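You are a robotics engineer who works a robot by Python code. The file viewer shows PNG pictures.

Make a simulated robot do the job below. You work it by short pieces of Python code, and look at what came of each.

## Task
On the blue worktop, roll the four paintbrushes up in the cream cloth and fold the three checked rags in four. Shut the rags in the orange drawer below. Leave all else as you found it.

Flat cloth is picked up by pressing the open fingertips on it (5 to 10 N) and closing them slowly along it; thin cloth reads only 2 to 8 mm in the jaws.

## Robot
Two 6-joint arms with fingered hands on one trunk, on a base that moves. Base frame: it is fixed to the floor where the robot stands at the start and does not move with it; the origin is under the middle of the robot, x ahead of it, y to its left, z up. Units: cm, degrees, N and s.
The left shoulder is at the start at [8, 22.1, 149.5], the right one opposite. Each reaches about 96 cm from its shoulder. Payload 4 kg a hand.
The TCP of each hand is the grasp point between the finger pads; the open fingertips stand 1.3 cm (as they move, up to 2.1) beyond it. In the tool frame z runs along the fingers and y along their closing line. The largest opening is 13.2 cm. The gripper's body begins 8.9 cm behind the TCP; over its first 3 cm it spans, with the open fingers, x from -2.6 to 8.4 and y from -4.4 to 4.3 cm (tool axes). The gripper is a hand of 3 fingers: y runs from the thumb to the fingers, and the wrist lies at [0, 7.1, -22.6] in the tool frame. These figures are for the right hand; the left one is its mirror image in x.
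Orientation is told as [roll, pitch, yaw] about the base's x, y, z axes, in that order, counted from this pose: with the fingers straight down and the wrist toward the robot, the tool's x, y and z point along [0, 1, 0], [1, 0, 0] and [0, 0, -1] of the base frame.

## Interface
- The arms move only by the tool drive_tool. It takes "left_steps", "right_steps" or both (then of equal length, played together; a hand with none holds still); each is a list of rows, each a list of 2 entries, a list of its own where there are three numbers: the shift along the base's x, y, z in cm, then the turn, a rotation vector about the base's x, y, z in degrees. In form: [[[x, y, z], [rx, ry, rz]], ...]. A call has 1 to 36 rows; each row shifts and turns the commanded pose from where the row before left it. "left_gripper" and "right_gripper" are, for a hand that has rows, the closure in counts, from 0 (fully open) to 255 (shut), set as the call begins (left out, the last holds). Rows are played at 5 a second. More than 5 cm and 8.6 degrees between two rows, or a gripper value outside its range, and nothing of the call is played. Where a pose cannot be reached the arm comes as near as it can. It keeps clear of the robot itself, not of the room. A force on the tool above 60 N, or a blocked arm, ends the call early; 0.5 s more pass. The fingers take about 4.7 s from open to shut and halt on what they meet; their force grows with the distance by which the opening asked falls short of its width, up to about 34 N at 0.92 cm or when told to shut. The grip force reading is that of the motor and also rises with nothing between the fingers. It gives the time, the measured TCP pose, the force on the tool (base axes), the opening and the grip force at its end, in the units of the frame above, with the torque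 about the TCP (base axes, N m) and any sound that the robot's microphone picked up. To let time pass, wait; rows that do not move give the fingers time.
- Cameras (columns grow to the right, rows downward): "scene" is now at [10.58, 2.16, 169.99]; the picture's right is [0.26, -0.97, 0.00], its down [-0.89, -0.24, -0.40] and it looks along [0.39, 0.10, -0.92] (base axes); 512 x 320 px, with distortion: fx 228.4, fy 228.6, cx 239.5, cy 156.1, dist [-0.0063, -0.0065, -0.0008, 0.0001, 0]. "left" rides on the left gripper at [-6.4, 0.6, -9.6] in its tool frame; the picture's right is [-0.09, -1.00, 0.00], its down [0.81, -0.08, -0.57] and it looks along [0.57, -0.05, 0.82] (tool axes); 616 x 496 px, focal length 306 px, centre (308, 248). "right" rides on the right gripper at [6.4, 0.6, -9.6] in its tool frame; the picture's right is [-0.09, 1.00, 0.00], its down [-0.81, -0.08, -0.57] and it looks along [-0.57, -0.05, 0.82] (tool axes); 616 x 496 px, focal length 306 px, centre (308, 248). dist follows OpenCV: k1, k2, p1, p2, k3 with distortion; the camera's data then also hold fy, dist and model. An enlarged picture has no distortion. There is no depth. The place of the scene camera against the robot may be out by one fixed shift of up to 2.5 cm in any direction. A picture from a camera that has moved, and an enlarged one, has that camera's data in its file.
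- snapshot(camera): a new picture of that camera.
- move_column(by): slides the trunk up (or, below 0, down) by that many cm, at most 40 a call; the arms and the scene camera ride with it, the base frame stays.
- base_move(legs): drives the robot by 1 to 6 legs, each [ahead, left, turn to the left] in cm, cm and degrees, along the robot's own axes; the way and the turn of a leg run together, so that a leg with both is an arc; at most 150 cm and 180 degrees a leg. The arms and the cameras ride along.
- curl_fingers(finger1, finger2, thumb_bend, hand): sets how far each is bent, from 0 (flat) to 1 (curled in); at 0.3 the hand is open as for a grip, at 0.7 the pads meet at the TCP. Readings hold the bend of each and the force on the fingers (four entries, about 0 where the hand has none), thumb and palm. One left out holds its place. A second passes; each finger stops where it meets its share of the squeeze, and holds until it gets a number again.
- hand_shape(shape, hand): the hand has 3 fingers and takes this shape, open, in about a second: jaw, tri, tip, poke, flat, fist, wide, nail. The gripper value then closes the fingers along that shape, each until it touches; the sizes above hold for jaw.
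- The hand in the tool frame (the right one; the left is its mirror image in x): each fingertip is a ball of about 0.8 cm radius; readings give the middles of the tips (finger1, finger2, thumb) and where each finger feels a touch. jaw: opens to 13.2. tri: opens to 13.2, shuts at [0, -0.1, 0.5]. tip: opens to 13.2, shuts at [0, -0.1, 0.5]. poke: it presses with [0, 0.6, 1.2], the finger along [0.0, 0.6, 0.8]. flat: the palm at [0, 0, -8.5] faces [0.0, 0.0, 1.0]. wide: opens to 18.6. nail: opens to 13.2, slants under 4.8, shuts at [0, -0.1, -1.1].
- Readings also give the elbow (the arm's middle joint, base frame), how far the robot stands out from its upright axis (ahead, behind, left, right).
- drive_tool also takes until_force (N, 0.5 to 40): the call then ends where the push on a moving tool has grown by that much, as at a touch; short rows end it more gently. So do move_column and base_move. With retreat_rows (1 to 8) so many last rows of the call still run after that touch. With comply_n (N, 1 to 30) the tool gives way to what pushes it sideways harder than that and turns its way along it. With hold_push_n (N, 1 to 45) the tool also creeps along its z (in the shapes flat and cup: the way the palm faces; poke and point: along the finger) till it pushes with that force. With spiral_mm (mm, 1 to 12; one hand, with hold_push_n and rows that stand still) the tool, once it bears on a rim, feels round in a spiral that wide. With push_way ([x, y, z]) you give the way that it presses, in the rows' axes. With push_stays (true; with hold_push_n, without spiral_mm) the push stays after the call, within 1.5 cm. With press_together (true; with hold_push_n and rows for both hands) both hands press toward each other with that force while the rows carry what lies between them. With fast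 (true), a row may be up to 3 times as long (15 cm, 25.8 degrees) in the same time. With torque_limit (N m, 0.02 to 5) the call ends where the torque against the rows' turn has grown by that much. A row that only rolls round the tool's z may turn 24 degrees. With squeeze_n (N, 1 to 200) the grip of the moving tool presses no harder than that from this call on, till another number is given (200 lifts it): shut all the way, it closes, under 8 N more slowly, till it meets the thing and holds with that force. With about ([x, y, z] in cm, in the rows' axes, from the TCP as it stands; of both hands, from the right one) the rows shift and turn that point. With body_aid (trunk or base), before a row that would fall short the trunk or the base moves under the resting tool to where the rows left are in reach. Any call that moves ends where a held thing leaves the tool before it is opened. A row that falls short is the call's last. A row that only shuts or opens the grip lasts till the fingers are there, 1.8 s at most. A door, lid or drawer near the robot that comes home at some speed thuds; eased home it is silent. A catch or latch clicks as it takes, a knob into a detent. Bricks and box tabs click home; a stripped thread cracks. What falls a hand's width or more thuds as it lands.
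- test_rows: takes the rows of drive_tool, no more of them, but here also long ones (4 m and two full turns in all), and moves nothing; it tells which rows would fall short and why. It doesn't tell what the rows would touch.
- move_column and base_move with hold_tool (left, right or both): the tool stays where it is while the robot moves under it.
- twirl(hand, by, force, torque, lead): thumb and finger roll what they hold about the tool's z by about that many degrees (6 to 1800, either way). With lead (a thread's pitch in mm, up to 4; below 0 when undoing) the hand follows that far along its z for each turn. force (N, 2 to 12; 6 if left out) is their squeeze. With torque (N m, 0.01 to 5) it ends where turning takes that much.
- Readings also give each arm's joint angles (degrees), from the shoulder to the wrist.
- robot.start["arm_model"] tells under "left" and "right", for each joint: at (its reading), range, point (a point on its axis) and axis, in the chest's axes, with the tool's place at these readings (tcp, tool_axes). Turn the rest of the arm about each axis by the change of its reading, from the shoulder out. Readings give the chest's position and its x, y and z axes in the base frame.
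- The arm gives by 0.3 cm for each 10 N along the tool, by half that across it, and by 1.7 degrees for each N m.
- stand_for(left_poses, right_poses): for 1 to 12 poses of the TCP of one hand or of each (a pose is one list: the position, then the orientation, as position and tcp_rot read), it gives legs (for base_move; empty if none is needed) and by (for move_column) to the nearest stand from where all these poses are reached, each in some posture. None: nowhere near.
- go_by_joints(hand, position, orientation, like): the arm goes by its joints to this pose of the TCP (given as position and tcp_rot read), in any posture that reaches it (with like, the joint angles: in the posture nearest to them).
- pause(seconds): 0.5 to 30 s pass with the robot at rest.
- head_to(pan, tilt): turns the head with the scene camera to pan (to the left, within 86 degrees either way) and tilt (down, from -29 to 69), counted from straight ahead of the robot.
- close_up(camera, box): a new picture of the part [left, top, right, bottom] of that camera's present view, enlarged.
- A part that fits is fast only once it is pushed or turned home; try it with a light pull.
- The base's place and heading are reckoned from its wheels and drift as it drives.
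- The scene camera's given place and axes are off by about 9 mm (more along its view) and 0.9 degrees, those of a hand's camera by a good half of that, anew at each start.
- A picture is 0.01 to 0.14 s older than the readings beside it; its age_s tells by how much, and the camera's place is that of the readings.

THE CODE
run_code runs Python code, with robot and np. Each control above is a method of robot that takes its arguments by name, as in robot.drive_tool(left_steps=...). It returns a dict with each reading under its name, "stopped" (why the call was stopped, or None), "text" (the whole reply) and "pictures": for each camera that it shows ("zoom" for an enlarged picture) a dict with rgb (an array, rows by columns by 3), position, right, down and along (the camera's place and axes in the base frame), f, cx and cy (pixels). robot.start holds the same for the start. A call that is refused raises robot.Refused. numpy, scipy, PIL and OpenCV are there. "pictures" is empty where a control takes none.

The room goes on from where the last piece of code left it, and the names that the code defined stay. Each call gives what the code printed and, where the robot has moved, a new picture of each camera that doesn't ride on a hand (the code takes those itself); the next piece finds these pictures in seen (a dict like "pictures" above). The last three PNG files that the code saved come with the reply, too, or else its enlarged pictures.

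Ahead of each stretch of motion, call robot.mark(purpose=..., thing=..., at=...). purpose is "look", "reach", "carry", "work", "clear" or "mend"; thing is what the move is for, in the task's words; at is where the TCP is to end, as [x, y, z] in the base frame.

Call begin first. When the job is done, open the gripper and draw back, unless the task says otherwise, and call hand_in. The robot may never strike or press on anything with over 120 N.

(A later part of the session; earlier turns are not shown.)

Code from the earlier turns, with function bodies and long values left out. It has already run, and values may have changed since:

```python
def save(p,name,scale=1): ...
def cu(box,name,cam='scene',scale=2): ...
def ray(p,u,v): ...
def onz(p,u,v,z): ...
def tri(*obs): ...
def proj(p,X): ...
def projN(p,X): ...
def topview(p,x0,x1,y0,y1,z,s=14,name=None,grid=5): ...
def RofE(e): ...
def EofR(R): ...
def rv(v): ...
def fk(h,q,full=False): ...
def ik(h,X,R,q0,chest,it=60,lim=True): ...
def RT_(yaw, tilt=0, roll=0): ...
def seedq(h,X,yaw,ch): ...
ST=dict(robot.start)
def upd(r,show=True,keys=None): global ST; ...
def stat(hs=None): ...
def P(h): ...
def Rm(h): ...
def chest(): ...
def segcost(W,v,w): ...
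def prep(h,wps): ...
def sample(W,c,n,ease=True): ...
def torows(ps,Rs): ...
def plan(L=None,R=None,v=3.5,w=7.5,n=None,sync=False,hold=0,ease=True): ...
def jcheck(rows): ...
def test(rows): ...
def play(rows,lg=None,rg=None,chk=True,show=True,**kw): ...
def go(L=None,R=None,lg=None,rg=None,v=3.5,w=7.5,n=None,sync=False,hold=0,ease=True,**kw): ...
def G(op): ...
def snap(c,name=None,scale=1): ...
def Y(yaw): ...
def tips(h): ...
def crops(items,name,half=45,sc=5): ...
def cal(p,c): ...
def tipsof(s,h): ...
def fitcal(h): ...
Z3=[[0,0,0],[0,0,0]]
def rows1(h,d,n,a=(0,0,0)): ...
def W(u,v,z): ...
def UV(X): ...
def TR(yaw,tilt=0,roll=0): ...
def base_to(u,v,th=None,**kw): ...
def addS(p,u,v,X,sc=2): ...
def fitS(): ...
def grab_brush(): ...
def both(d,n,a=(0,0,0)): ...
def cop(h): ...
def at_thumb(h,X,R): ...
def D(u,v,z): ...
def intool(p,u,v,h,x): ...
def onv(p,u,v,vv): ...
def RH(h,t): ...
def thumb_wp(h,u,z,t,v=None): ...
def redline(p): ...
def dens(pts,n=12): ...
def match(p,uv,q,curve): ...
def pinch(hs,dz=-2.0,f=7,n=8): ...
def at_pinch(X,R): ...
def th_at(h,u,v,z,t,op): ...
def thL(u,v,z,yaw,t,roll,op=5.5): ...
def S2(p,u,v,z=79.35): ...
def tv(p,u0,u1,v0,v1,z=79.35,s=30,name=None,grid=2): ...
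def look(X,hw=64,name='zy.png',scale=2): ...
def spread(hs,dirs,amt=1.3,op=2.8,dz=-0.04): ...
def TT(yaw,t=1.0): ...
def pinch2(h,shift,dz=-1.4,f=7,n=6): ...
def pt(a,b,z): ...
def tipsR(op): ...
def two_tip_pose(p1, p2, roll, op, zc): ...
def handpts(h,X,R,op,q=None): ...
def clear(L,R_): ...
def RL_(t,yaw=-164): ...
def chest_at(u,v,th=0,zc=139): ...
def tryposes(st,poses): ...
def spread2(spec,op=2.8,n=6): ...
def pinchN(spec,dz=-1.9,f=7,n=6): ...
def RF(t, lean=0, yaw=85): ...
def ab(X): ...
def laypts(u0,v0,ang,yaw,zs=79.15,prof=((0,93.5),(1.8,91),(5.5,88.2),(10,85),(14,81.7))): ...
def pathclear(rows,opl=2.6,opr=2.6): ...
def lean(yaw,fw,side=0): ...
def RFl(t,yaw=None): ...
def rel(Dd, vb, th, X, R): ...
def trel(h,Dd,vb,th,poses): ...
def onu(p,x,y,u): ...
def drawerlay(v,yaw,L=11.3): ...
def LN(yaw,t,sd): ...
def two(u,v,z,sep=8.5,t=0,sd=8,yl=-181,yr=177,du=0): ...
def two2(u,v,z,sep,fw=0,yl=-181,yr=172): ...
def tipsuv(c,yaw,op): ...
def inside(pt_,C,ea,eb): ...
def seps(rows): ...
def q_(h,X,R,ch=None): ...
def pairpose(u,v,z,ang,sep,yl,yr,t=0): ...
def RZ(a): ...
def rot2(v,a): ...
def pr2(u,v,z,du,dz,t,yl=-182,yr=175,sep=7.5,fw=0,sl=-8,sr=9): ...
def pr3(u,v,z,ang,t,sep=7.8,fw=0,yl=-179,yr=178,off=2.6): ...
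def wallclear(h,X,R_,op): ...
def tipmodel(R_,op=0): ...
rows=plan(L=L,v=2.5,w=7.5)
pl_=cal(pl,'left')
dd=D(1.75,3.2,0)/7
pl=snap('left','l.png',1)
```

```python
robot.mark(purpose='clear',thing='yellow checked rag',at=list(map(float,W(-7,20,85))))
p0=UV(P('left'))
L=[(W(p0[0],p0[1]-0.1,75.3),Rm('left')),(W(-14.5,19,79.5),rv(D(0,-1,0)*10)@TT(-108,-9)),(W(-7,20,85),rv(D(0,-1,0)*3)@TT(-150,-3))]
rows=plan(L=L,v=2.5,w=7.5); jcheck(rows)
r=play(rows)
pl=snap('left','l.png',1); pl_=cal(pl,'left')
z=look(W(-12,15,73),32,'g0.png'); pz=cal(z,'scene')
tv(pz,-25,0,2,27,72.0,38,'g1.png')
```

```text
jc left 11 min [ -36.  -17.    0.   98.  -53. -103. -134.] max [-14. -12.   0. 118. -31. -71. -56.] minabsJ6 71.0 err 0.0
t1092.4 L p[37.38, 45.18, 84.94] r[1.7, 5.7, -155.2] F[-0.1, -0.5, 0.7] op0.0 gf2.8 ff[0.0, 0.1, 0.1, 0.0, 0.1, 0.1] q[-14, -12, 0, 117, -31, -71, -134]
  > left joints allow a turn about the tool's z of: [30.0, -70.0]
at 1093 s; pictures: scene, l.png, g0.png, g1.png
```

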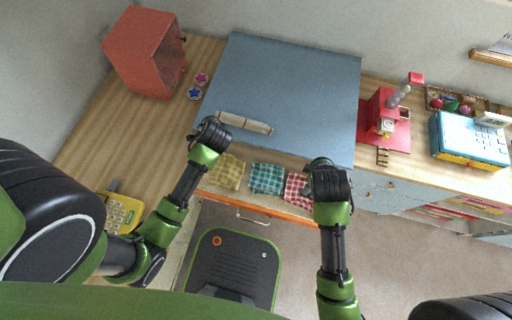

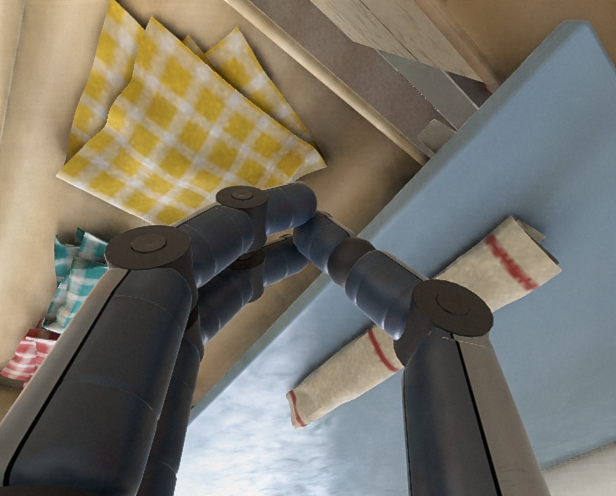

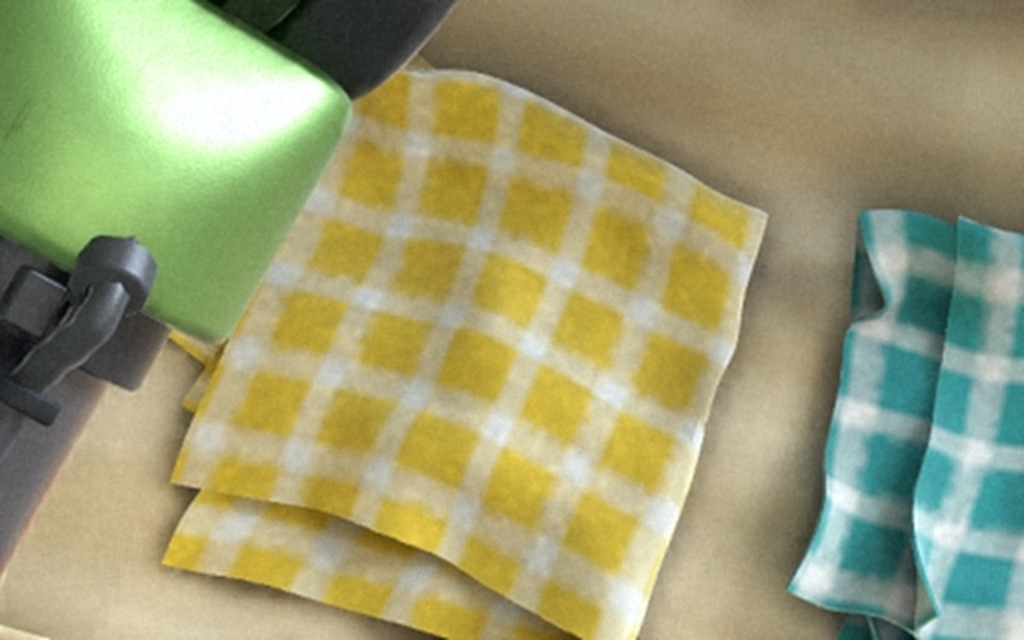

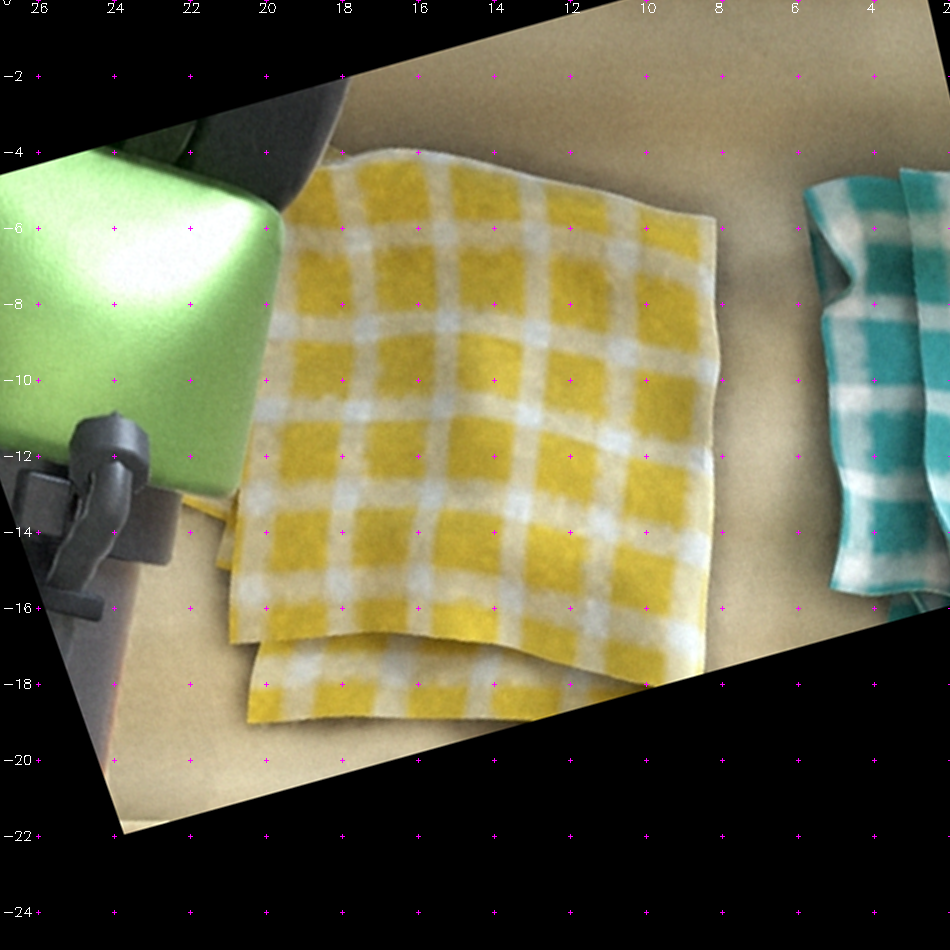

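```python
tv(pl_,-22,-1,4,26,71.6,42,'g1.png')
for nme,q,zz in [('A',(238,27),71.55),('B',(189,35),71.6),('C',(153,15),71.9),('Aedge',(280,85),71.55),('top edge',(240,88),71.9),('top edge2',(200,55),71.9),('fold R',(56,176),72.0),('Dedge',(92,60),71.6),('wall',(330,85),71.4)]:
    print(nme,UV(onz(pl_,*q,zz)))
def pose2(th,fi,s,zf=71.4):
    th=np.array(th);fi=np.array(fi); d=th-fi; dist=np.linalg.norm(d); off=1.2*np.cos(np.radians(s))
    ly=np.sqrt(dist**2-off**2); a=np.degrees(np.arctan2(d[1],d[0])-np.arctan2(off,ly))
    t=np.degrees(np.arcsin((1.2*np.sin(np.radians(s))+0.12)/ly)); op=ly-1.6
    R_=RZ(a)@rv(D(0,-1,0)*(-t))@rv(D(1,0,0)*s)@TR(-180)
    T=[R_@np.array(x) for x in ((1.2,ly/2,.55),(-1.2,ly/2,.55),(0,-ly/2,.42))]
    X=W(*th,zf+0.95)-T[2]
    return X,R_,op,a,[UV(X+x) for x in T]
for th,fi,s in [((-11.6,22.0),(-18.3,14.5),25),((-11.6,22.0),(-18.3,14.5),32),((-11.6,22.0),(-18.3,16.5),25),((-11.6,22.0),(-18.3,16.5),30),((-12.0,20.7),(-17.3,15.7),25),((-12.0,20.7),(-16.9,17.7),25)]:
    X,R_,op,a,T=pose2(th,fi,s); print(th,fi,s,'op',round(op,2),'a',round(a,1),T); print('    ',wallclear('left',X,R_,op))
```

```text
A [-12.66  23.3   71.55]
B [-14.81  21.27  71.6 ]
C [-16.74  21.04  71.9 ]
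Aedge [-8.95 22.14 71.55]
top edge [-11.    20.55  71.9 ]
top edge2 [-13.83  20.76  71.9 ]
fold R [-19.02   7.87  72.  ]
Dedge [-18.96  16.73  71.6 ]
wall [-6.18 24.07 71.4 ]
(-11.6, 22.0) (-18.3, 14.5) 25 op 8.4 a 42.0 [array([-18.35,  14.53,  72.35]), array([-19.76,  16.19,  73.37]), array([-11.6 ,  22.  ,  72.35])]
     ('front', (np.float64(1.2), 6), 'panel', (np.float64(2.1), 6), 'left', (np.float64(0.1), 11), 'top', (np.float64(6.7), 12), array([ -26.,   -4.,    0.,   88.,  -42.,  -90., -119.]))
(-11.6, 22.0) (-18.3, 14.5) 32 op 8.41 a 42.4 [array([-18.37,  14.53,  72.36]), array([-19.67,  16.1 ,  73.63]), array([-11.6 ,  22.  ,  72.35])]
     ('front', (np.float64(1.5), 6), 'panel', (np.float64(2.4), 6), 'left', (np.float64(0.3), 11), 'top', (np.float64(6.1), 16), array([ -28.,    0.,    0.,   81.,  -44.,  -94., -121.]))
(-11.6, 22.0) (-18.3, 16.5) 25 op 7.0 a 32.2 [array([-18.35,  16.53,  72.35]), array([-19.44,  18.41,  73.37]), array([-11.6 ,  22.  ,  72.35])]
     ('front', (np.float64(1.2), 6), 'panel', (np.float64(2.1), 6), 'left', (np.float64(0.5), 11), 'top', (np.float64(6.5), 12), array([ -26.,   -7.,    0.,   91.,  -42.,  -84., -127.]))
(-11.6, 22.0) (-18.3, 16.5) 30 op 7.01 a 32.5 [array([-18.36,  16.54,  72.36]), array([-19.39,  18.35,  73.56]), array([-11.6 ,  22.  ,  72.35])]
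     ('front', (np.float64(1.4), 6), 'panel', (np.float64(2.3), 6), 'left', (np.float64(0.6), 11), 'top', (np.float64(6.3), 12), array([ -28.,   -4.,    0.,   86.,  -44.,  -87., -128.]))
(-12.0, 20.7) (-17.3, 15.7) 25 op 5.6 a 34.7 [array([-17.35,  15.73,  72.35]), array([-18.52,  17.57,  73.36]), array([-12.  ,  20.7 ,  72.35])]
     ('front', (np.float64(2.3), 6), 'panel', (np.float64(3.2), 6), 'left', (np.float64(1.7), 11), 'top', (np.float64(6.7), 12), array([ -27.,   -5.,    0.,   89.,  -42.,  -86., -125.]))
(-12.0, 20.7) (-16.9, 17.7) 25 op 4.04 a 20.6 [array([-16.95,  17.74,  72.36]), array([-17.61,  19.82,  73.36]), array([-12.  ,  20.7 ,  72.35])]
     ('front', (np.float64(2.7), 7), 'panel', (np.float64(3.4), 7), 'left', (np.float64(2.2), 10), 'top', (np.float64(6.6), 12), array([ -26.,   -8.,    0.,   93.,  -40.,  -77., -137.]))
at 1093 s; pictures: g1.png
```

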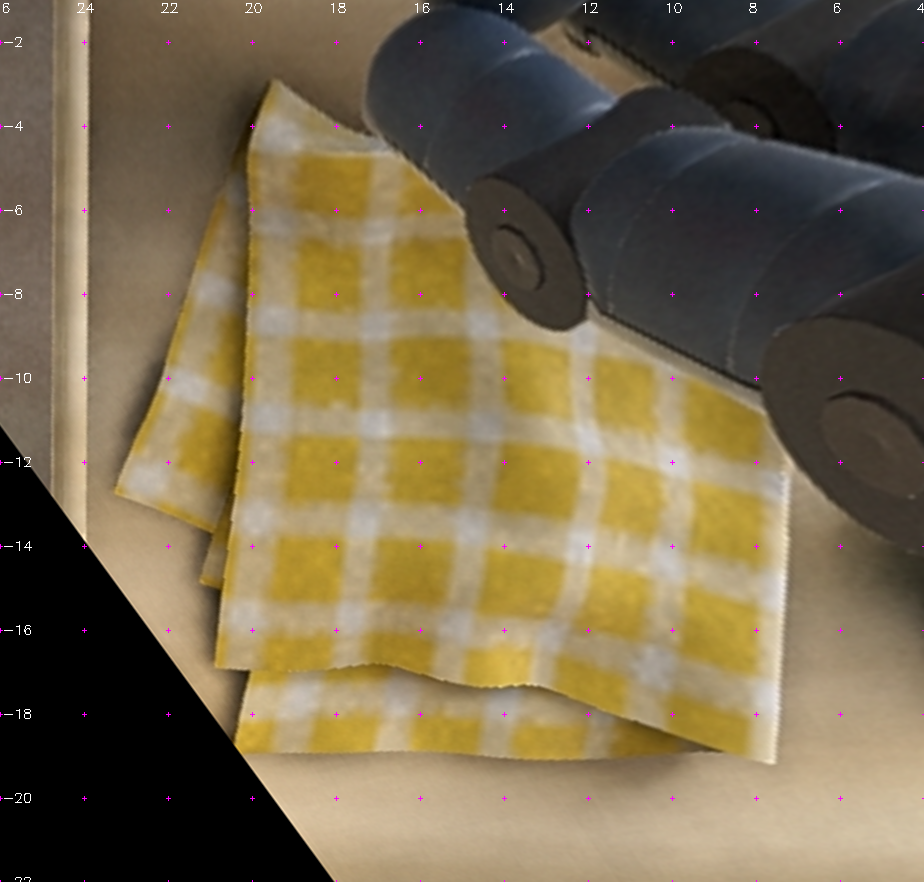

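```python
Xa,Ra,opa,aa,Ta=pose2((-11.7,21.95),(-18.3,16.5),28); Xb,Rb,opb,ab_,Tb=pose2((-12.0,21.0),(-16.8,18.4),28)
print(opa,aa,opb,ab_,wallclear('left',Xa,Ra,opa),wallclear('left',Xb,Rb,opb))
robot.mark(purpose='mend',thing='yellow checked rag',at=list(map(float,Xb)))
ua=UV(Xa)
L=[(W(ua[0]+2.5,ua[1]-0.4,81),RZ(aa)@rv(D(1,0,0)*20)@TR(-180)),(W(ua[0]+0.3,ua[1]-0.4,76.5),Ra),(Xa+[0,0,1.1],Ra)]
rows=plan(L=L,v=2.2,w=7); jcheck(rows); print(pathclear(rows,opa,2.4))
p=P('left').copy(); R_=Rm('left')
for d_,a_ in rows['left']:
    p=p+d_; R_=rv(a_)@R_; w_=wallclear('left',p,R_,opa); print(np.round(UV(p),1),[float(w_[i][0]) for i in (1,3,5,7)])
print(test(rows))
```

```text
6.893519948142883 32.43773252884913 3.755126619371486 17.251232386710843 ('front', (np.float64(1.3), 6), 'panel', (np.float64(2.2), 6), 'left', (np.float64(0.6), 11), 'top', (np.float64(6.5), 12), array([ -27.,   -5.,    0.,   88.,  -43.,  -86., -127.])) ('front', (np.float64(2.9), 7), 'panel', (np.float64(3.6), 7), 'left', (np.float64(1.9), 10), 'top', (np.float64(6.5), 12), array([ -27.,   -8.,    0.,   91.,  -41.,  -77., -140.]))
  jc left 9 min [ -27.  -12.    0.   90.  -43.  -90. -133.] max [ -15.   -5.    0.  116.  -33.  -73. -129.] minabsJ6 73.0 err 0.0
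[18.7, 17.0, 15.2, 13.7, 12.8, 12.6, 12.8, 13.5, 13.8]
[-7.7 19.9 84.6] [11.9, 11.8, 7.2, 5.5]
[-9.3 19.6 83.9] [10.3, 10.4, 6.4, 5.8]
[-10.8  19.4  82.8] [8.5, 8.7, 5.3, 6.5]
[-12.2  19.2  81.6] [6.9, 7.0, 4.1, 6.4]
[-13.3  19.1  80.1] [5.3, 5.5, 2.8, 6.5]
[-14.2  19.1  78.4] [3.7, 4.1, 1.6, 6.3]
[-14.8  19.1  76.6] [2.6, 2.9, 1.3, 6.1]
[-15.1  19.4  74.9] [1.6, 2.3, 0.8, 6.3]
[-15.1  19.5  74.2] [1.4, 2.2, 0.6, 6.4]
True
at 1093 s; pictures: scene
```

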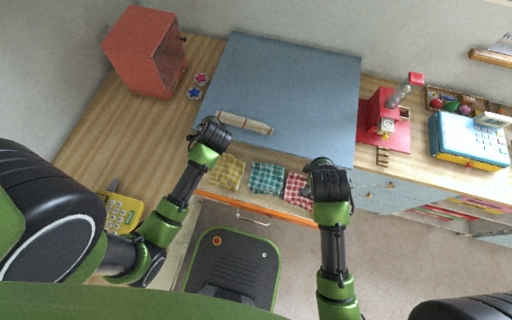

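```python
r=play(rows,lg=G(opa),squeeze_n=20,until_force=6,chk=False)
print([UV(t) for t in tips('left')])
pl=snap('left','l.png',1); pl_=cal(pl,'left')
tv(pl_,-22,-6,10,26,71.6,45,'g1.png')
```

```text
t1101.3 L p[29.09, 45.35, 74.2] r[-27.8, -4.9, -153.0] F[0.5, 0.6, 1.1] op6.92 gf0.1 ff[0.0, 0.0, 0.1, 0.0, 0.0, 0.0] q[-27, -6, 0, 91, -43, -88, -128]
  > left joints allow a turn about the tool's z of: [40.0, -50.0]
[array([-19.57,  18.29,  74.58]), array([-18.32,  16.47,  73.46]), array([-11.66,  21.9 ,  73.49])]
at 1101 s; pictures: scene, l.png, g1.png
```

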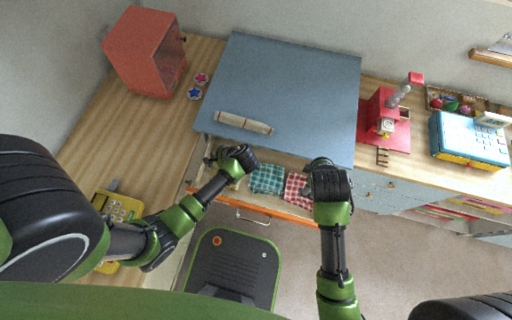

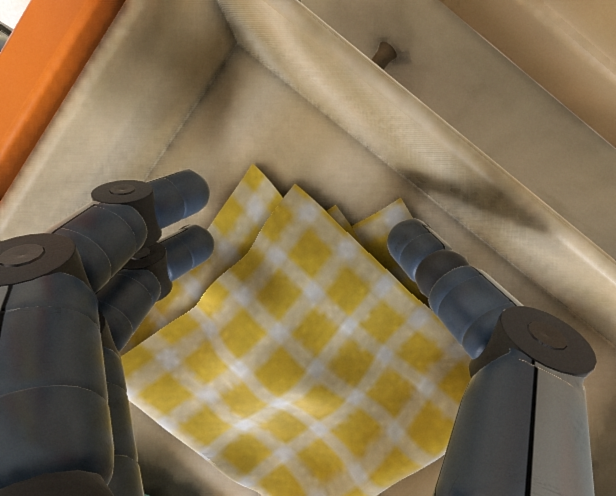

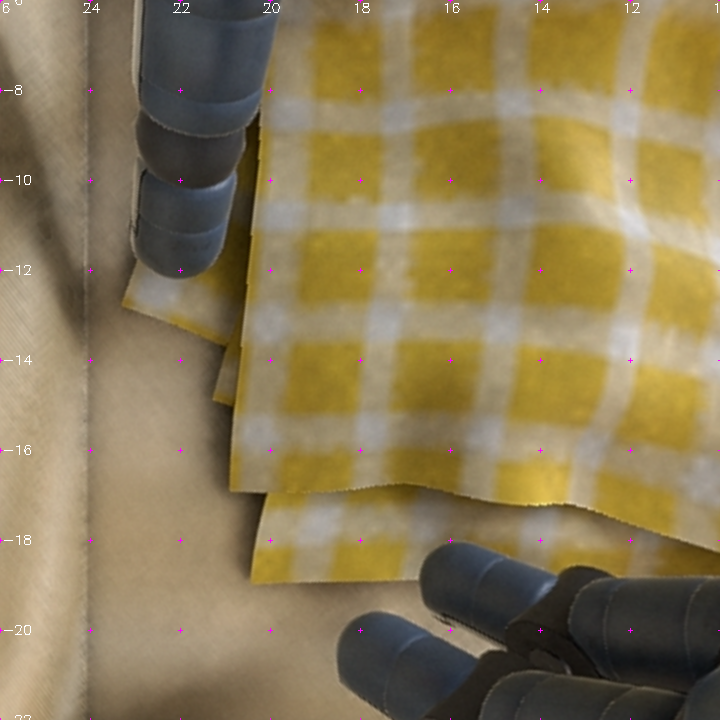

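```python
r=play(rows1('left',[0,0,-1.5],6),until_force=3.5,chk=False,show=False)
r=play({'left':[Z3]*3},hold_push_n=4,push_way=[0,0,-1],chk=False)
print([UV(t) for t in tips('left')],cop('left'),ST['left_finger forces'])
from scipy.spatial.transform import Rotation as Rot
dR=Rot.from_matrix(Rb@Ra.T).as_rotvec(degrees=True); dX=Xb-Xa; n=6
rows={'left':[[list(dX/n),list(dR/n)]]*n+[Z3]}
r=play(rows,lg=G(opb),hold_push_n=4,push_way=[0,0,-1],chk=False)
print([UV(t) for t in tips('left')])
pl=snap('left','l.png',1); pl_=cal(pl,'left')
tv(pl_,-22,-2,6,26,71.6,40,'g1.png')
```

```text
STOPPED: stopped in row 6 (left hand): the force on the tool changed by as much as was asked; the commanded pose now lies on the row's line, as far along as the tool got
  > left joints allow a turn about the tool's z of: [40.0, -50.0]
  > stopped in row 6 (left hand): the force on the tool changed by as much as was asked; the commanded pose now lies on the row's line, as far along as the tool got
t1103.8 L p[29.04, 45.35, 73.27] r[-27.8, -4.7, -152.9] F[0.0, 1.0, 3.7] op6.92 gf0.1 ff[0.1, 0.0, 0.1, 0.0, 2.9, 0.0] q[-28, -6, 0, 89, -43, -86, -127]
  > left joints allow a turn about the tool's z of: [40.0, -50.0]
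[array([-19.61,  18.27,  73.63]), array([-18.36,  16.46,  72.52]), array([-11.71,  21.9 ,  72.57])] (array([-0.1,  1. ,  3.7]), array([ 4.12, -0.5 ])) [0.1, 0.0, 0.1, 0.0, 2.9, 0.0]
t1105.5 L p[29.88, 45.76, 73.12] r[-28.1, -7.3, -168.2] F[-0.9, -0.8, 4.9] op2.32 gf1.7 ff[0.0, 2.3, 0.1, 0.0, 0.3, 0.0] q[-28, -8, 0, 92, -41, -77, -140]
  > left joints allow a turn about the tool's z of: [20.0, -70.0]
[array([-16.43,  20.6 ,  73.48]), array([-15.76,  18.64,  72.41]), array([-12.8 ,  20.56,  72.66])]
at 1106 s; pictures: scene, l.png, g1.png
```

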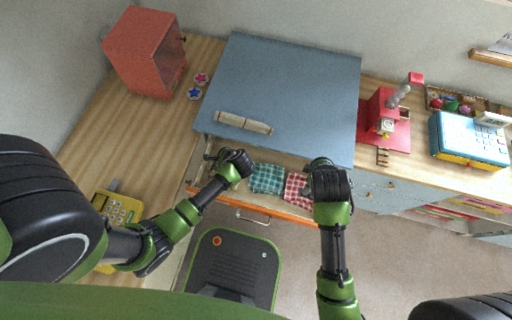

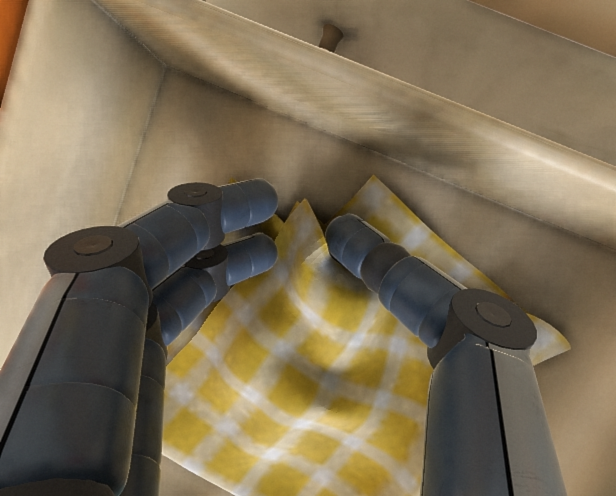

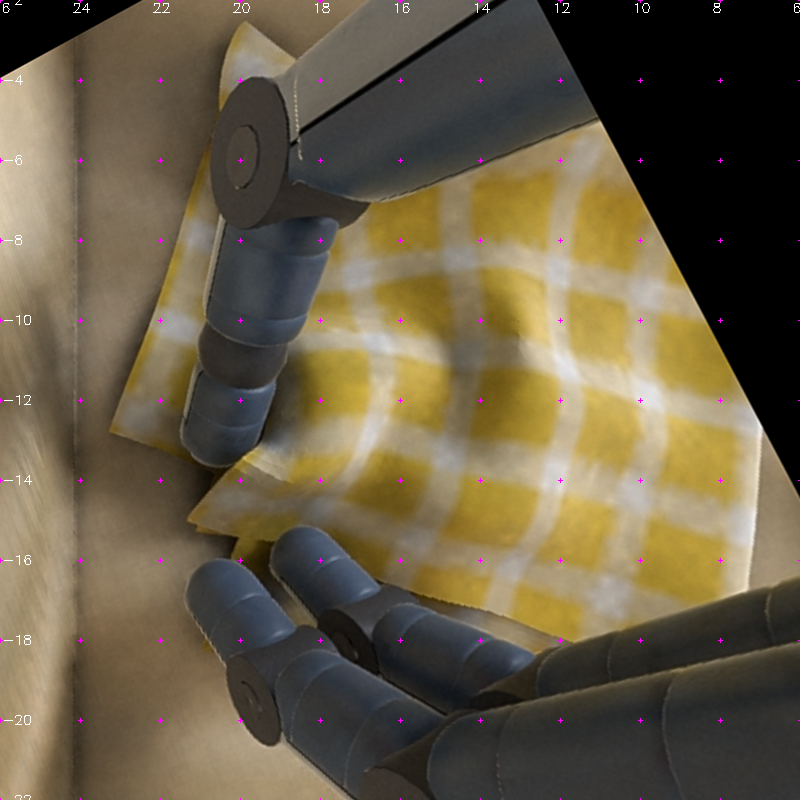

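```python
robot.mark(purpose='clear',thing='yellow checked rag',at=list(map(float,W(-12,22,83))))
p0=UV(P('left'))
L=[(W(p0[0]+0.2,p0[1]+0.2,75.2),Rm('left')),(W(-13.3,20.5,79),RZ(17)@rv(D(1,0,0)*18)@TR(-180)),(W(-11,22,83.5),RZ(17)@rv(D(1,0,0)*5)@TR(-180))]
rows=plan(L=L,v=2.2,w=7); jcheck(rows)
r=play(rows)
pl=snap('left','l.png',1); pl_=cal(pl,'left')
z=look(W(-12,15,73),32,'g0.png'); pz=cal(z,'scene')
tv(pl_,-22,-1,4,26,71.6,42,'g1.png')
```

```text
jc left 8 min [ -27.  -16.    0.   93.  -41.  -79. -153.] max [ -10.   -8.    0.  119.  -22.  -69. -141.] minabsJ6 69.0 err 0.0
t1106.7 L p[30.63, 46.23, 77.76] r[-20.8, -2.4, -168.4] F[0.3, -0.3, 0.4] op3.78 gf0.0 ff[0.0, 0.1, 0.1, 0.0, 0.0, 0.0] q[-25, -13, 0, 105, -39, -76, -142]
STOPPED: stopped in row 4 (left hand): the held thing left the tool; the commanded pose is now the measured one
  > left joints allow a turn about the tool's z of: [20.0, -70.0]
  > stopped in row 4 (left hand): the held thing left the tool; the commanded pose is now the measured one
at 1107 s; pictures: scene, l.png, g0.png, g1.png
```

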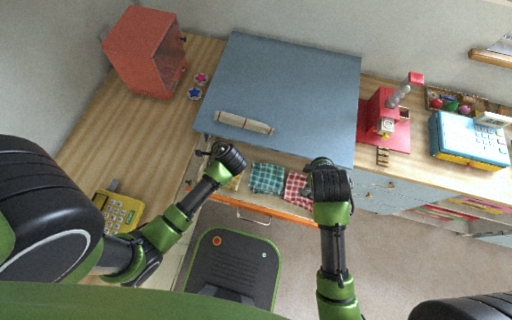

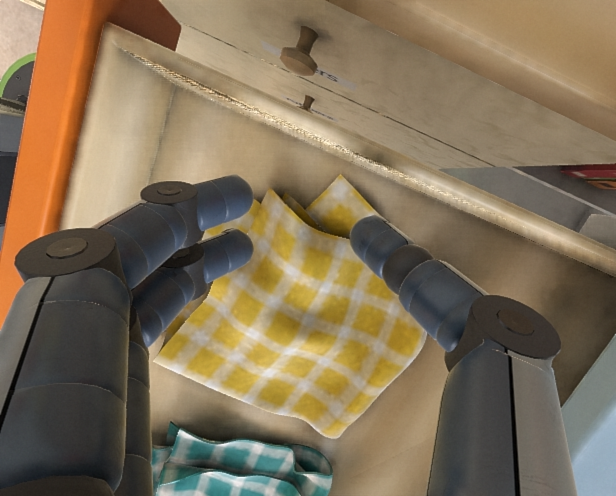

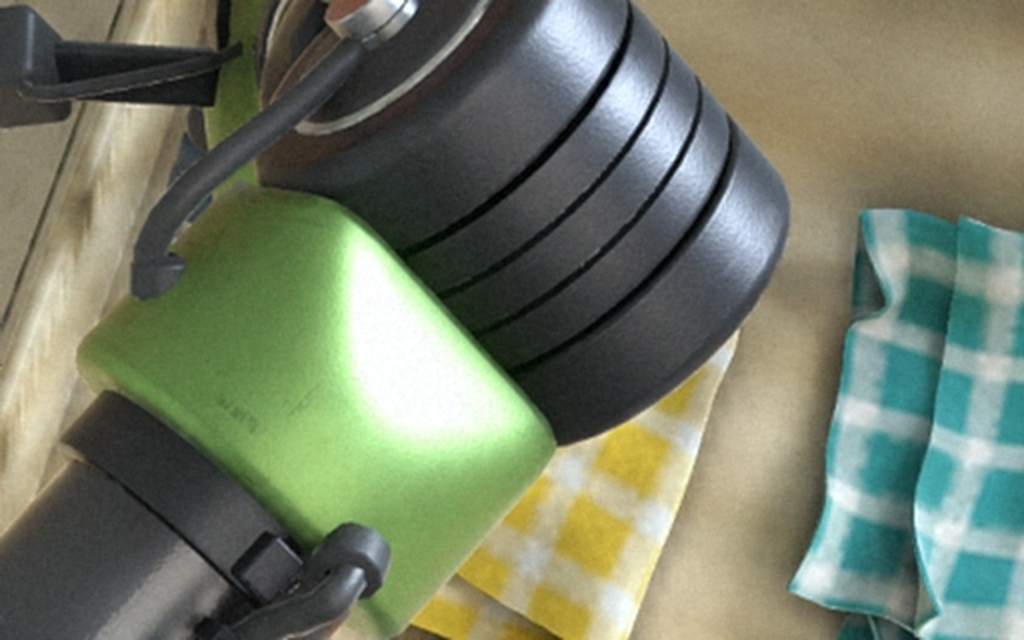

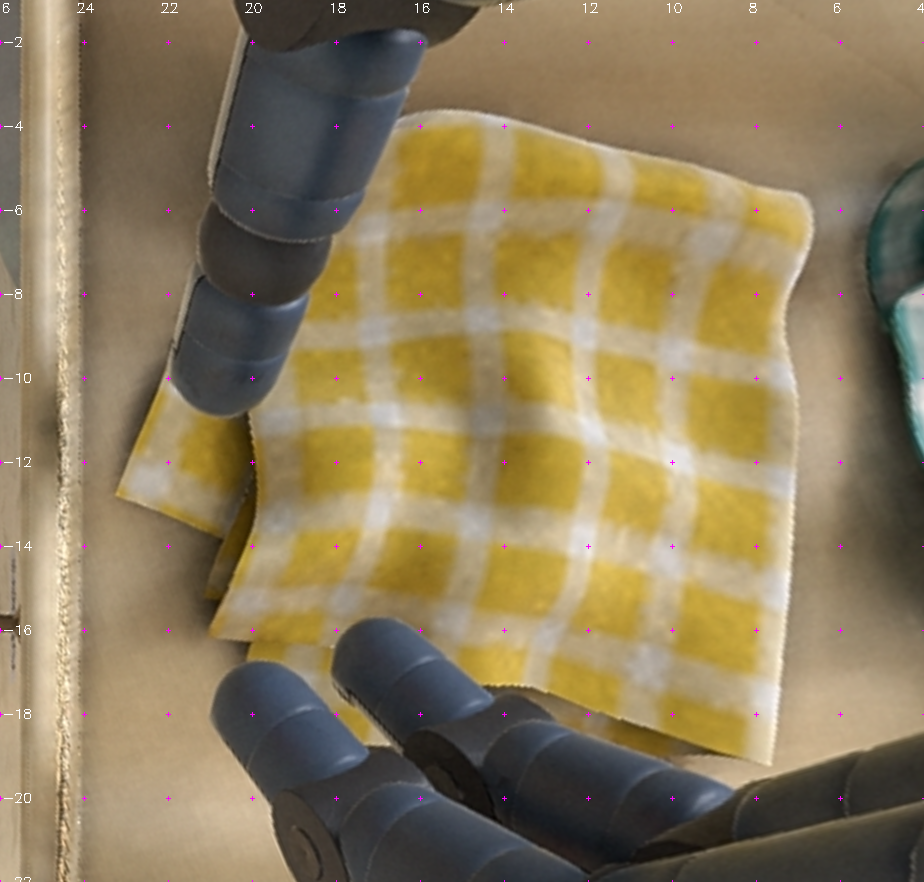

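```python
for nme,q,zz in [('A',(341,174),71.55),('C',(270,189),72.0),('Cedge',(243,245),72.2)]: print(nme,UV(onz(pl_,*q,zz)))
Xa,Ra,opa,aa,Ta=pose2((-16.55,20.0),(-18.25,16.5),18,zf=71.55); print(opa,aa,Ta,wallclear('left',Xa,Ra,opa))
robot.mark(purpose='mend',thing='yellow checked rag',at=list(map(float,Xa)))
ua=UV(Xa)
L=[(W(ua[0]+0.8,ua[1]+0.3,76),Ra),(Xa+[0,0,1.2],Ra)]
rows=plan(L=L,v=2.0,w=6); jcheck(rows); print(pathclear(rows,opa,2.4))
p=P('left').copy(); R_=Rm('left')
for d_,a_ in rows['left']:
    p=p+d_; R_=rv(a_)@R_; w_=wallclear('left',p,R_,opa); print(np.round(UV(p),1),[float(w_[i][0]) for i in (1,3,5,7)])
print(test(rows))
```

```text
A [-12.73  23.26  71.55]
C [-16.02  21.02  72.  ]
Cedge [-16.3   17.53  72.2 ]
2.1198800738800756 47.03735729276382 [array([-18.3,  16.5,  72.5]), array([-19.91,  18.13,  73.24]), array([-16.55,  20.  ,  72.5 ])] ('front', (np.float64(1.1), 6), 'panel', (np.float64(1.9), 7), 'left', (np.float64(0.9), 12), 'top', (np.float64(10.0), 15), array([ -23.,  -10.,    0.,   96.,  -36.,  -89., -116.]))
  jc left 9 min [ -24.  -13.    0.   98.  -39.  -92. -141.] max [ -22.   -9.    0.  105.  -36.  -77. -117.] minabsJ6 77.0 err 0.0
[15.7, 15.5, 15.4, 15.4, 15.5, 15.7, 16.0, 16.1, 16.2]
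[-13.9  20.4  77.8] [5.2, 5.5, 1.8, 7.1]
[-14.2  20.2  77.7] [5.0, 5.2, 1.9, 7.4]
[-14.6  19.9  77.5] [4.6, 4.9, 2.0, 7.8]
[-15.1  19.7  77.3] [4.2, 4.5, 2.1, 8.3]
[-15.7  19.4  77. ] [3.7, 4.0, 2.0, 8.8]
[-16.2  19.2  76.6] [3.2, 3.5, 1.7, 9.5]
[-16.8  18.9  76.1] [2.6, 3.0, 1.5, 10.2]
[-17.4  18.7  75. ] [1.6, 2.3, 1.5, 10.3]
[-17.7  18.6  74.3] [1.2, 2.0, 1.3, 10.3]
True
at 1107 s; pictures: scene
```

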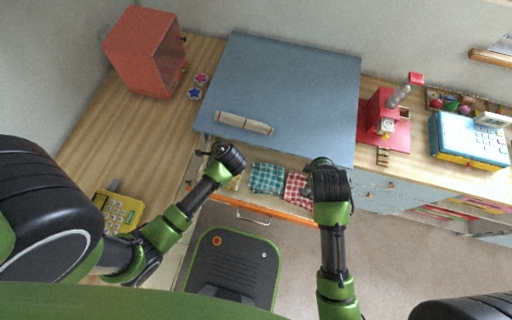

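```python
r=play(rows,lg=G(opa+0.1),chk=False)
print([UV(t) for t in tips('left')])
pl=snap('left','l.png',1); pl_=cal(pl,'left')
tv(pl_,-22,-10,12,24,71.6,60,'g1.png',grid=1)
```

```text
t1109.0 L p[26.55, 44.72, 74.33] r[-18.2, -7.6, -138.7] F[-0.2, 0.2, 1.0] op2.21 gf0.1 ff[0.0, 0.0, 0.0, 0.1, 0.0, 0.0] q[-24, -10, 0, 98, -36, -91, -117]
  > left joints allow a turn about the tool's z of: [50.0, -40.0]
[array([-19.93,  18.05,  74.43]), array([-18.29,  16.49,  73.84]), array([-16.32,  20.06,  73.71])]
at 1109 s; pictures: scene, l.png, g1.png
```

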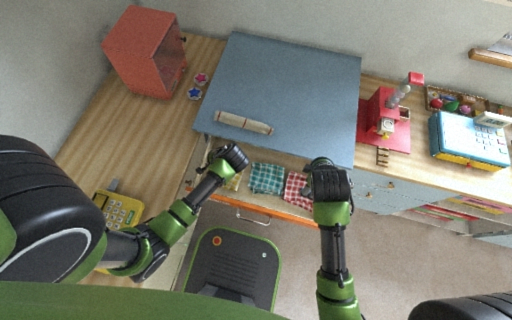

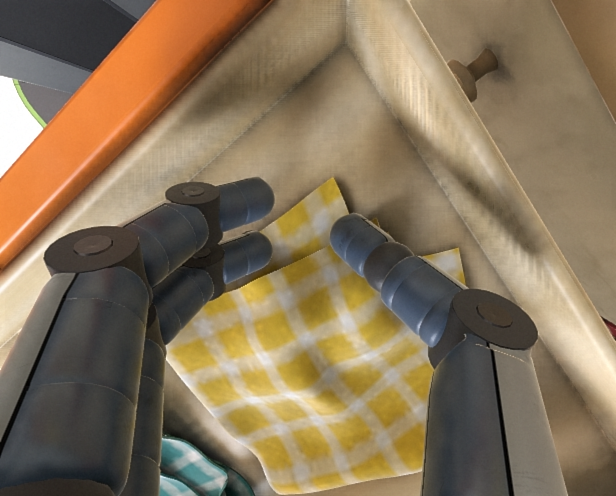

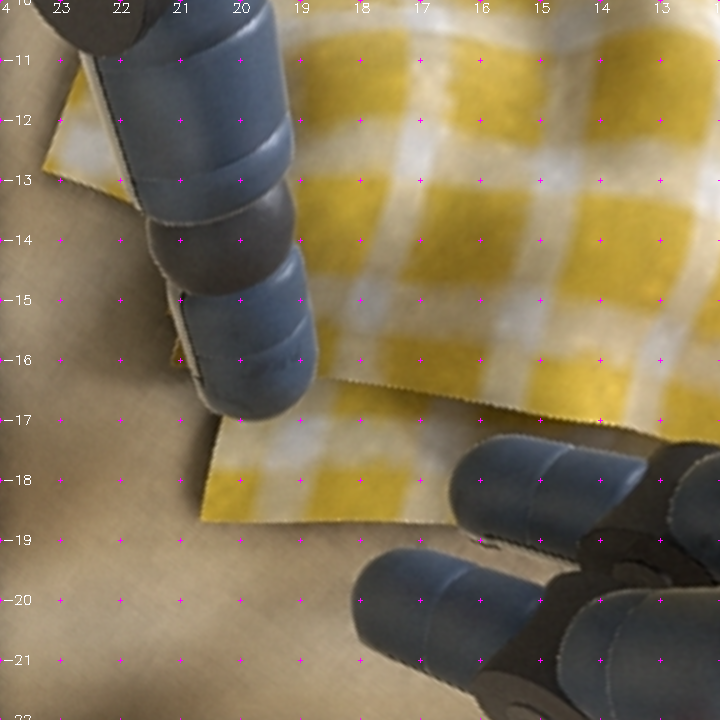

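```python
play({'left':[[list(D(0.05,-0.2,-0.2)),[0,0,0]]]*2},chk=False,show=False)
r=play(rows1('left',[0,0,-1.4],5),until_force=4,chk=False,show=False)
r=play({'left':[Z3]*4},hold_push_n=6.5,push_way=[0,0,-1],chk=False)
print([UV(t) for t in tips('left')],cop('left'))
r=play({'left':[Z3]*7},lg=255,squeeze_n=7,hold_push_n=6.5,push_way=[0,0,-1],chk=False)
play({'left':[Z3]*1},lg=255,squeeze_n=18,chk=False,show=False)
p0=UV(P('left')); print(p0)
r=go(L=[(W(p0[0]+0.5,p0[1]+0.1,75.2),Rm('left'))],n=3)
pl=snap('left','l.png',1)
```

```text
> left joints allow a turn about the tool's z of: [50.0, -40.0]
STOPPED: stopped in row 5 (left hand): the force on the tool changed by as much as was asked; the commanded pose now lies on the row's line, as far along as the tool got
  > left joints allow a turn about the tool's z of: [50.0, -40.0]
  > stopped in row 5 (left hand): the force on the tool changed by as much as was asked; the commanded pose now lies on the row's line, as far along as the tool got
t1112.4 L p[26.62, 44.3, 73.26] r[-18.2, -7.4, -138.6] F[0.0, 0.1, 6.0] op2.14 gf0.1 ff[0.0, 0.0, 0.0, 0.0, 0.0, 0.0] q[-24, -9, 0, 96, -36, -90, -115]
  > left joints allow a turn about the tool's z of: [50.0, -40.0]
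[array([-19.82,  17.64,  73.35]), array([-18.17,  16.08,  72.76]), array([-16.22,  19.65,  72.65])] (array([-0.01,  0.1 ,  6.  ]), array([ 1.91, -0.67]))
t1115.4 L p[26.64, 44.3, 73.19] r[-18.1, -7.7, -138.7] F[-1.5, -1.4, 6.1] op0.0 gf7.4 ff[0.0, 6.3, 0.0, 0.0, 0.1, 0.1] q[-24, -9, 0, 96, -36, -90, -115]
  > left joints allow a turn about the tool's z of: [50.0, -40.0]
  > left joints allow a turn about the tool's z of: [50.0, -40.0]
[-17.55  18.14  73.17]
t1117.3 L p[27.14, 44.36, 75.08] r[-18.2, -7.6, -138.7] F[0.4, -0.2, 0.5] op0.0 gf15.0 ff[0.0, 0.0, 0.0, 0.0, 0.0, 0.0] q[-24, -9, 0, 99, -36, -92, -118]
  > left joints allow a turn about the tool's z of: [50.0, -40.0]
at 1117 s; pictures: scene, l.png
```

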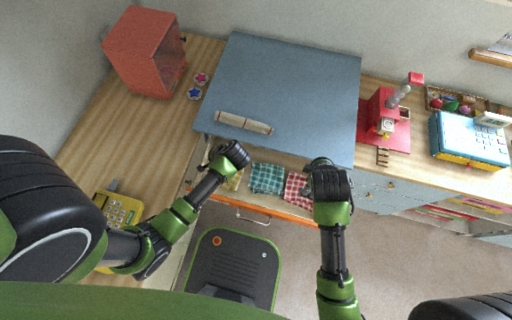

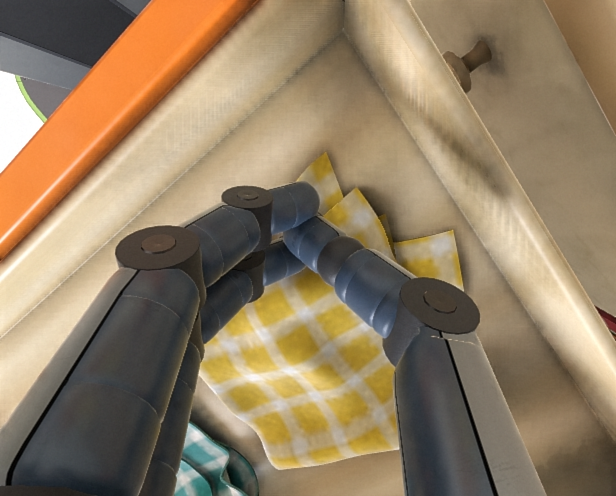

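```python
pl_=cal(pl,'left')
for nme,q,zz in [('D',(327,152),71.6),('C',(357,187),71.9),('B',(385,215),71.6),('A',(454,229),71.55)]: print(nme,UV(onz(pl_,*q,zz)))
Ra=TT(-125,0.3); opa=2.1
cc=np.array([-17.0,18.05]); print(tipsuv(cc,-125,opa))
Xa=W(*cc,72.95); print(wallclear('left',Xa,Ra,opa),wallclear('left',Xa+[0,0,1.2],Ra,opa))
rows=plan(L=[(W(-16.8,18.0,75.3),rv(D(1,0,0)*5)@TT(-128,3)),(Xa+[0,0,1.3],Ra)],v=2,w=5); jcheck(rows)
p=P('left').copy(); R_=Rm('left')
for d_,a_ in rows['left']:
    p=p+d_; R_=rv(a_)@R_; w_=wallclear('left',p,R_,opa); print(np.round(UV(p),1),[float(w_[i][0]) for i in (1,3,5,7)])
print(test(rows))
```

```text
D [-19.06  20.76  71.6 ]
C [-17.    20.95  71.9 ]
B [-15.13  21.24  71.6 ]
A [-12.71  23.41  71.55]
[array([-17.08,  15.85]), array([-19.04,  17.22]), array([-15.94,  19.57])]
('front', (np.float64(0.7), 7), 'panel', (np.float64(1.4), 7), 'left', (np.float64(0.6), 12), 'top', (np.float64(12.3), 12), array([-25., -18.,   0., 103., -40., -80., -95.])) ('front', (np.float64(1.4), 6), 'panel', (np.float64(1.6), 7), 'left', (np.float64(1.3), 12), 'top', (np.float64(12.3), 12), array([-25., -19.,   0., 106., -39., -81., -96.]))
  jc left 7 min [ -26.  -19.    0.   99.  -40.  -91. -117.] max [-23. -10.   0. 106. -36. -81. -96.] minabsJ6 81.0 err 0.0
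[-17.   18.2  75.1] [2.0, 2.7, 2.0, 10.3]
[-16.9  18.1  75.2] [2.0, 2.7, 2.1, 10.7]
[-16.8  18.   75.3] [1.9, 2.6, 2.1, 11.0]
[-16.8  18.   75.3] [1.8, 2.5, 2.0, 11.3]
[-16.8  18.   75.3] [1.6, 2.3, 2.0, 11.7]
[-16.9  18.   74.8] [1.5, 1.9, 1.7, 12.1]
[-17.   18.   74.2] [1.4, 1.6, 1.4, 12.3]
True
at 1120 s; pictures: scene
```

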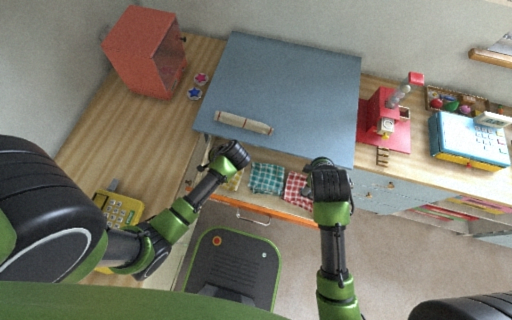

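```python
r=play(rows,lg=G(opa),squeeze_n=20,chk=False)
print([UV(t) for t in tips('left')])
pl=snap('left','l.png',1); pl_=cal(pl,'left')
tv(pl_,-22,-10,12,24,71.6,60,'g1.png',grid=1)
```

```text
t1123.4 L p[27.11, 44.16, 74.27] r[0.2, -0.4, -130.3] F[0.3, -0.4, 1.0] op2.18 gf0.0 ff[0.0, 0.0, 0.1, 0.0, 0.1, 0.0] q[-25, -19, 0, 106, -39, -82, -95]
  > left joints allow a turn about the tool's z of: [60.0, -50.0]
[array([-19.18,  17.28,  73.75]), array([-17.07,  15.9 ,  73.82]), array([-15.9 ,  19.64,  73.91])]
at 1123 s; pictures: scene, l.png, g1.png
```

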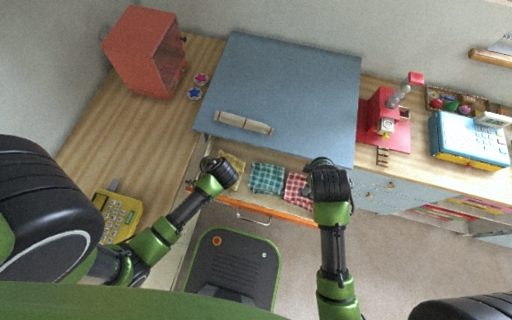

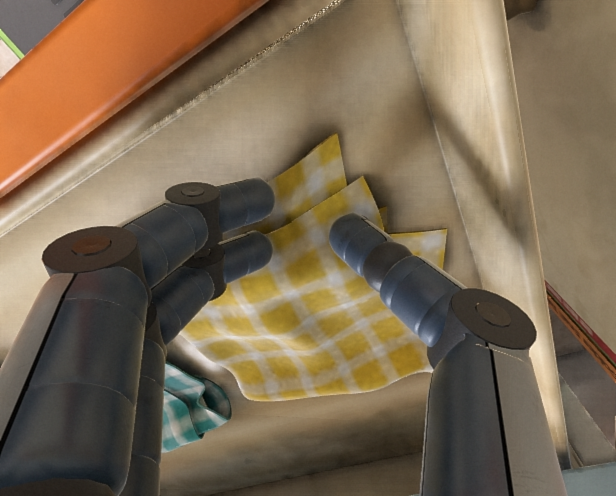

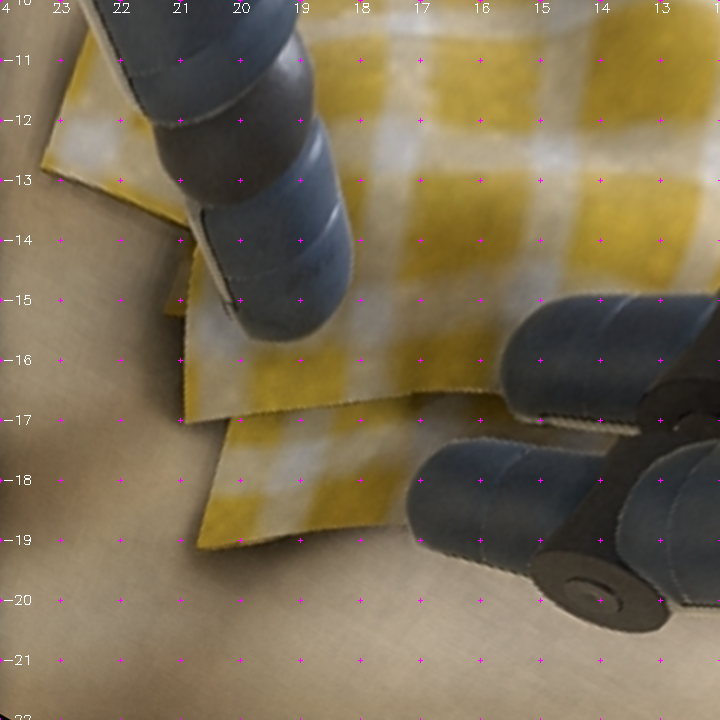

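```python
play({'left':[[list(D(0.0,-0.17,-0.2)),[0,0,0]]]*2},chk=False,show=False)
r=pinch2('left',[0,0,0],dz=-1.5,f=7,n=4)
play({'left':[Z3]*1},lg=255,squeeze_n=18,chk=False,show=False)
p0=UV(P('left')); print(p0)
r=go(L=[(W(p0[0]+0.5,p0[1]+0.1,75.0),Rm('left'))],n=3)
pl=snap('left','l.png',1)
```

```text
> left joints allow a turn about the tool's z of: [60.0, -50.0]
STOPPED: stopped in row 4 (left hand): the force on the tool changed by as much as was asked; the commanded pose now lies on the row's line, as far along as the tool got
  > left joints allow a turn about the tool's z of: [60.0, -60.0]
  > stopped in row 4 (left hand): the force on the tool changed by as much as was asked; the commanded pose now lies on the row's line, as far along as the tool got
  > left joints allow a turn about the tool's z of: [60.0, -60.0]
cop (array([ 0.49, -0.86,  6.  ]), array([0.03, 2.21])) [array([-19.16,  16.9 ,  72.55]), array([-17.05,  15.4 ,  72.61]), array([-15.89,  19.26,  72.72])]
t1129.9 L p[27.08, 43.79, 73.04] r[0.4, -0.4, -130.3] F[-0.4, -1.1, 7.1] op0.0 gf7.1 ff[0.1, 0.0, 0.0, 0.0, 0.0, 0.0] q[-26, -18, 0, 104, -40, -80, -94]
  > left joints allow a turn about the tool's z of: [60.0, -60.0]
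  > left joints allow a turn about the tool's z of: [60.0, -60.0]
[-17.05  17.69  72.98]
t1131.7 L p[27.61, 43.88, 74.84] r[0.2, -0.5, -130.3] F[-0.1, -0.7, 0.4] op0.0 gf12.8 ff[0.0, 0.0, 0.0, 0.0, 0.1, 0.0] q[-25, -18, 0, 107, -39, -83, -96]
  > left joints allow a turn about the tool's z of: [60.0, -50.0]
at 1132 s; pictures: scene, l.png
```

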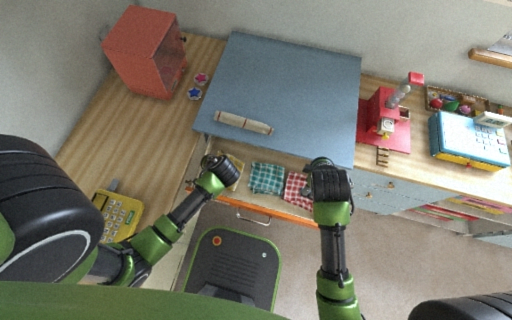

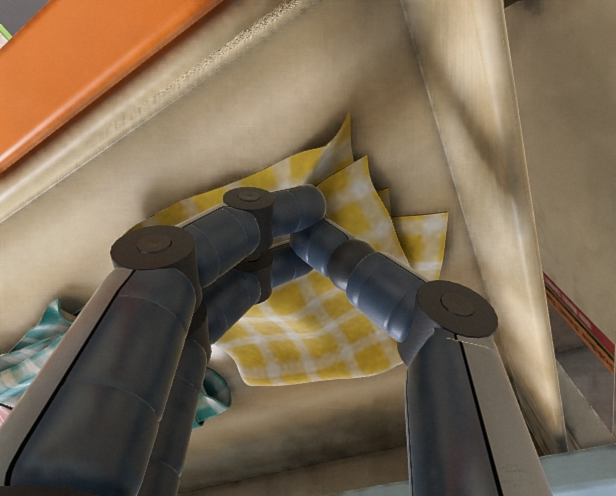

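```python
pl_=cal(pl,'left')
for nme,q,zz in [('D',(350,112),71.9),('C',(366,155),71.9),('B',(388,188),71.6),('A',(448,211),71.55),('Dedge',(290,155),71.7)]: print(nme,UV(onz(pl_,*q,zz)))
Ra=TT(-125,3.0)
rows=plan(L=[(W(-17.0,17.75,74.0),Ra)],n=3,hold=3)
r=play(rows,lg=G(2.15),squeeze_n=20)
print([UV(t) for t in tips('left')])
r=upd(robot.pause(seconds=0.5),False); F0=np.array(ST['left_mean force']); T0=np.array(ST['left_wrist_torque']); print(F0,T0)
pl=snap('left','l.png',1); pl_=cal(pl,'left')
tv(pl_,-22,-10,12,24,71.7,60,'g1.png',grid=1)
```

```text
D [-18.97  21.27  71.9 ]
C [-17.15  21.16  71.9 ]
B [-15.18  21.44  71.6 ]
A [-12.7   23.5   71.55]
Dedge [-18.6   18.37  71.7 ]
t1133.1 L p[27.12, 43.83, 74.0] r[-0.3, -2.9, -130.7] F[0.7, -0.2, 1.2] op2.13 gf0.2 ff[0.0, 0.0, 0.1, 0.0, 0.0, 0.0] q[-24, -18, 0, 106, -37, -81, -98]
  > left joints allow a turn about the tool's z of: [60.0, -50.0]
[array([-19.08,  16.87,  73.61]), array([-17.15,  15.48,  73.61]), array([-15.79,  19.36,  73.5 ])]
[ 0.69 -0.34  1.05] [0.01 0.13 0.01]
at 1134 s; pictures: scene, l.png, g1.png
```

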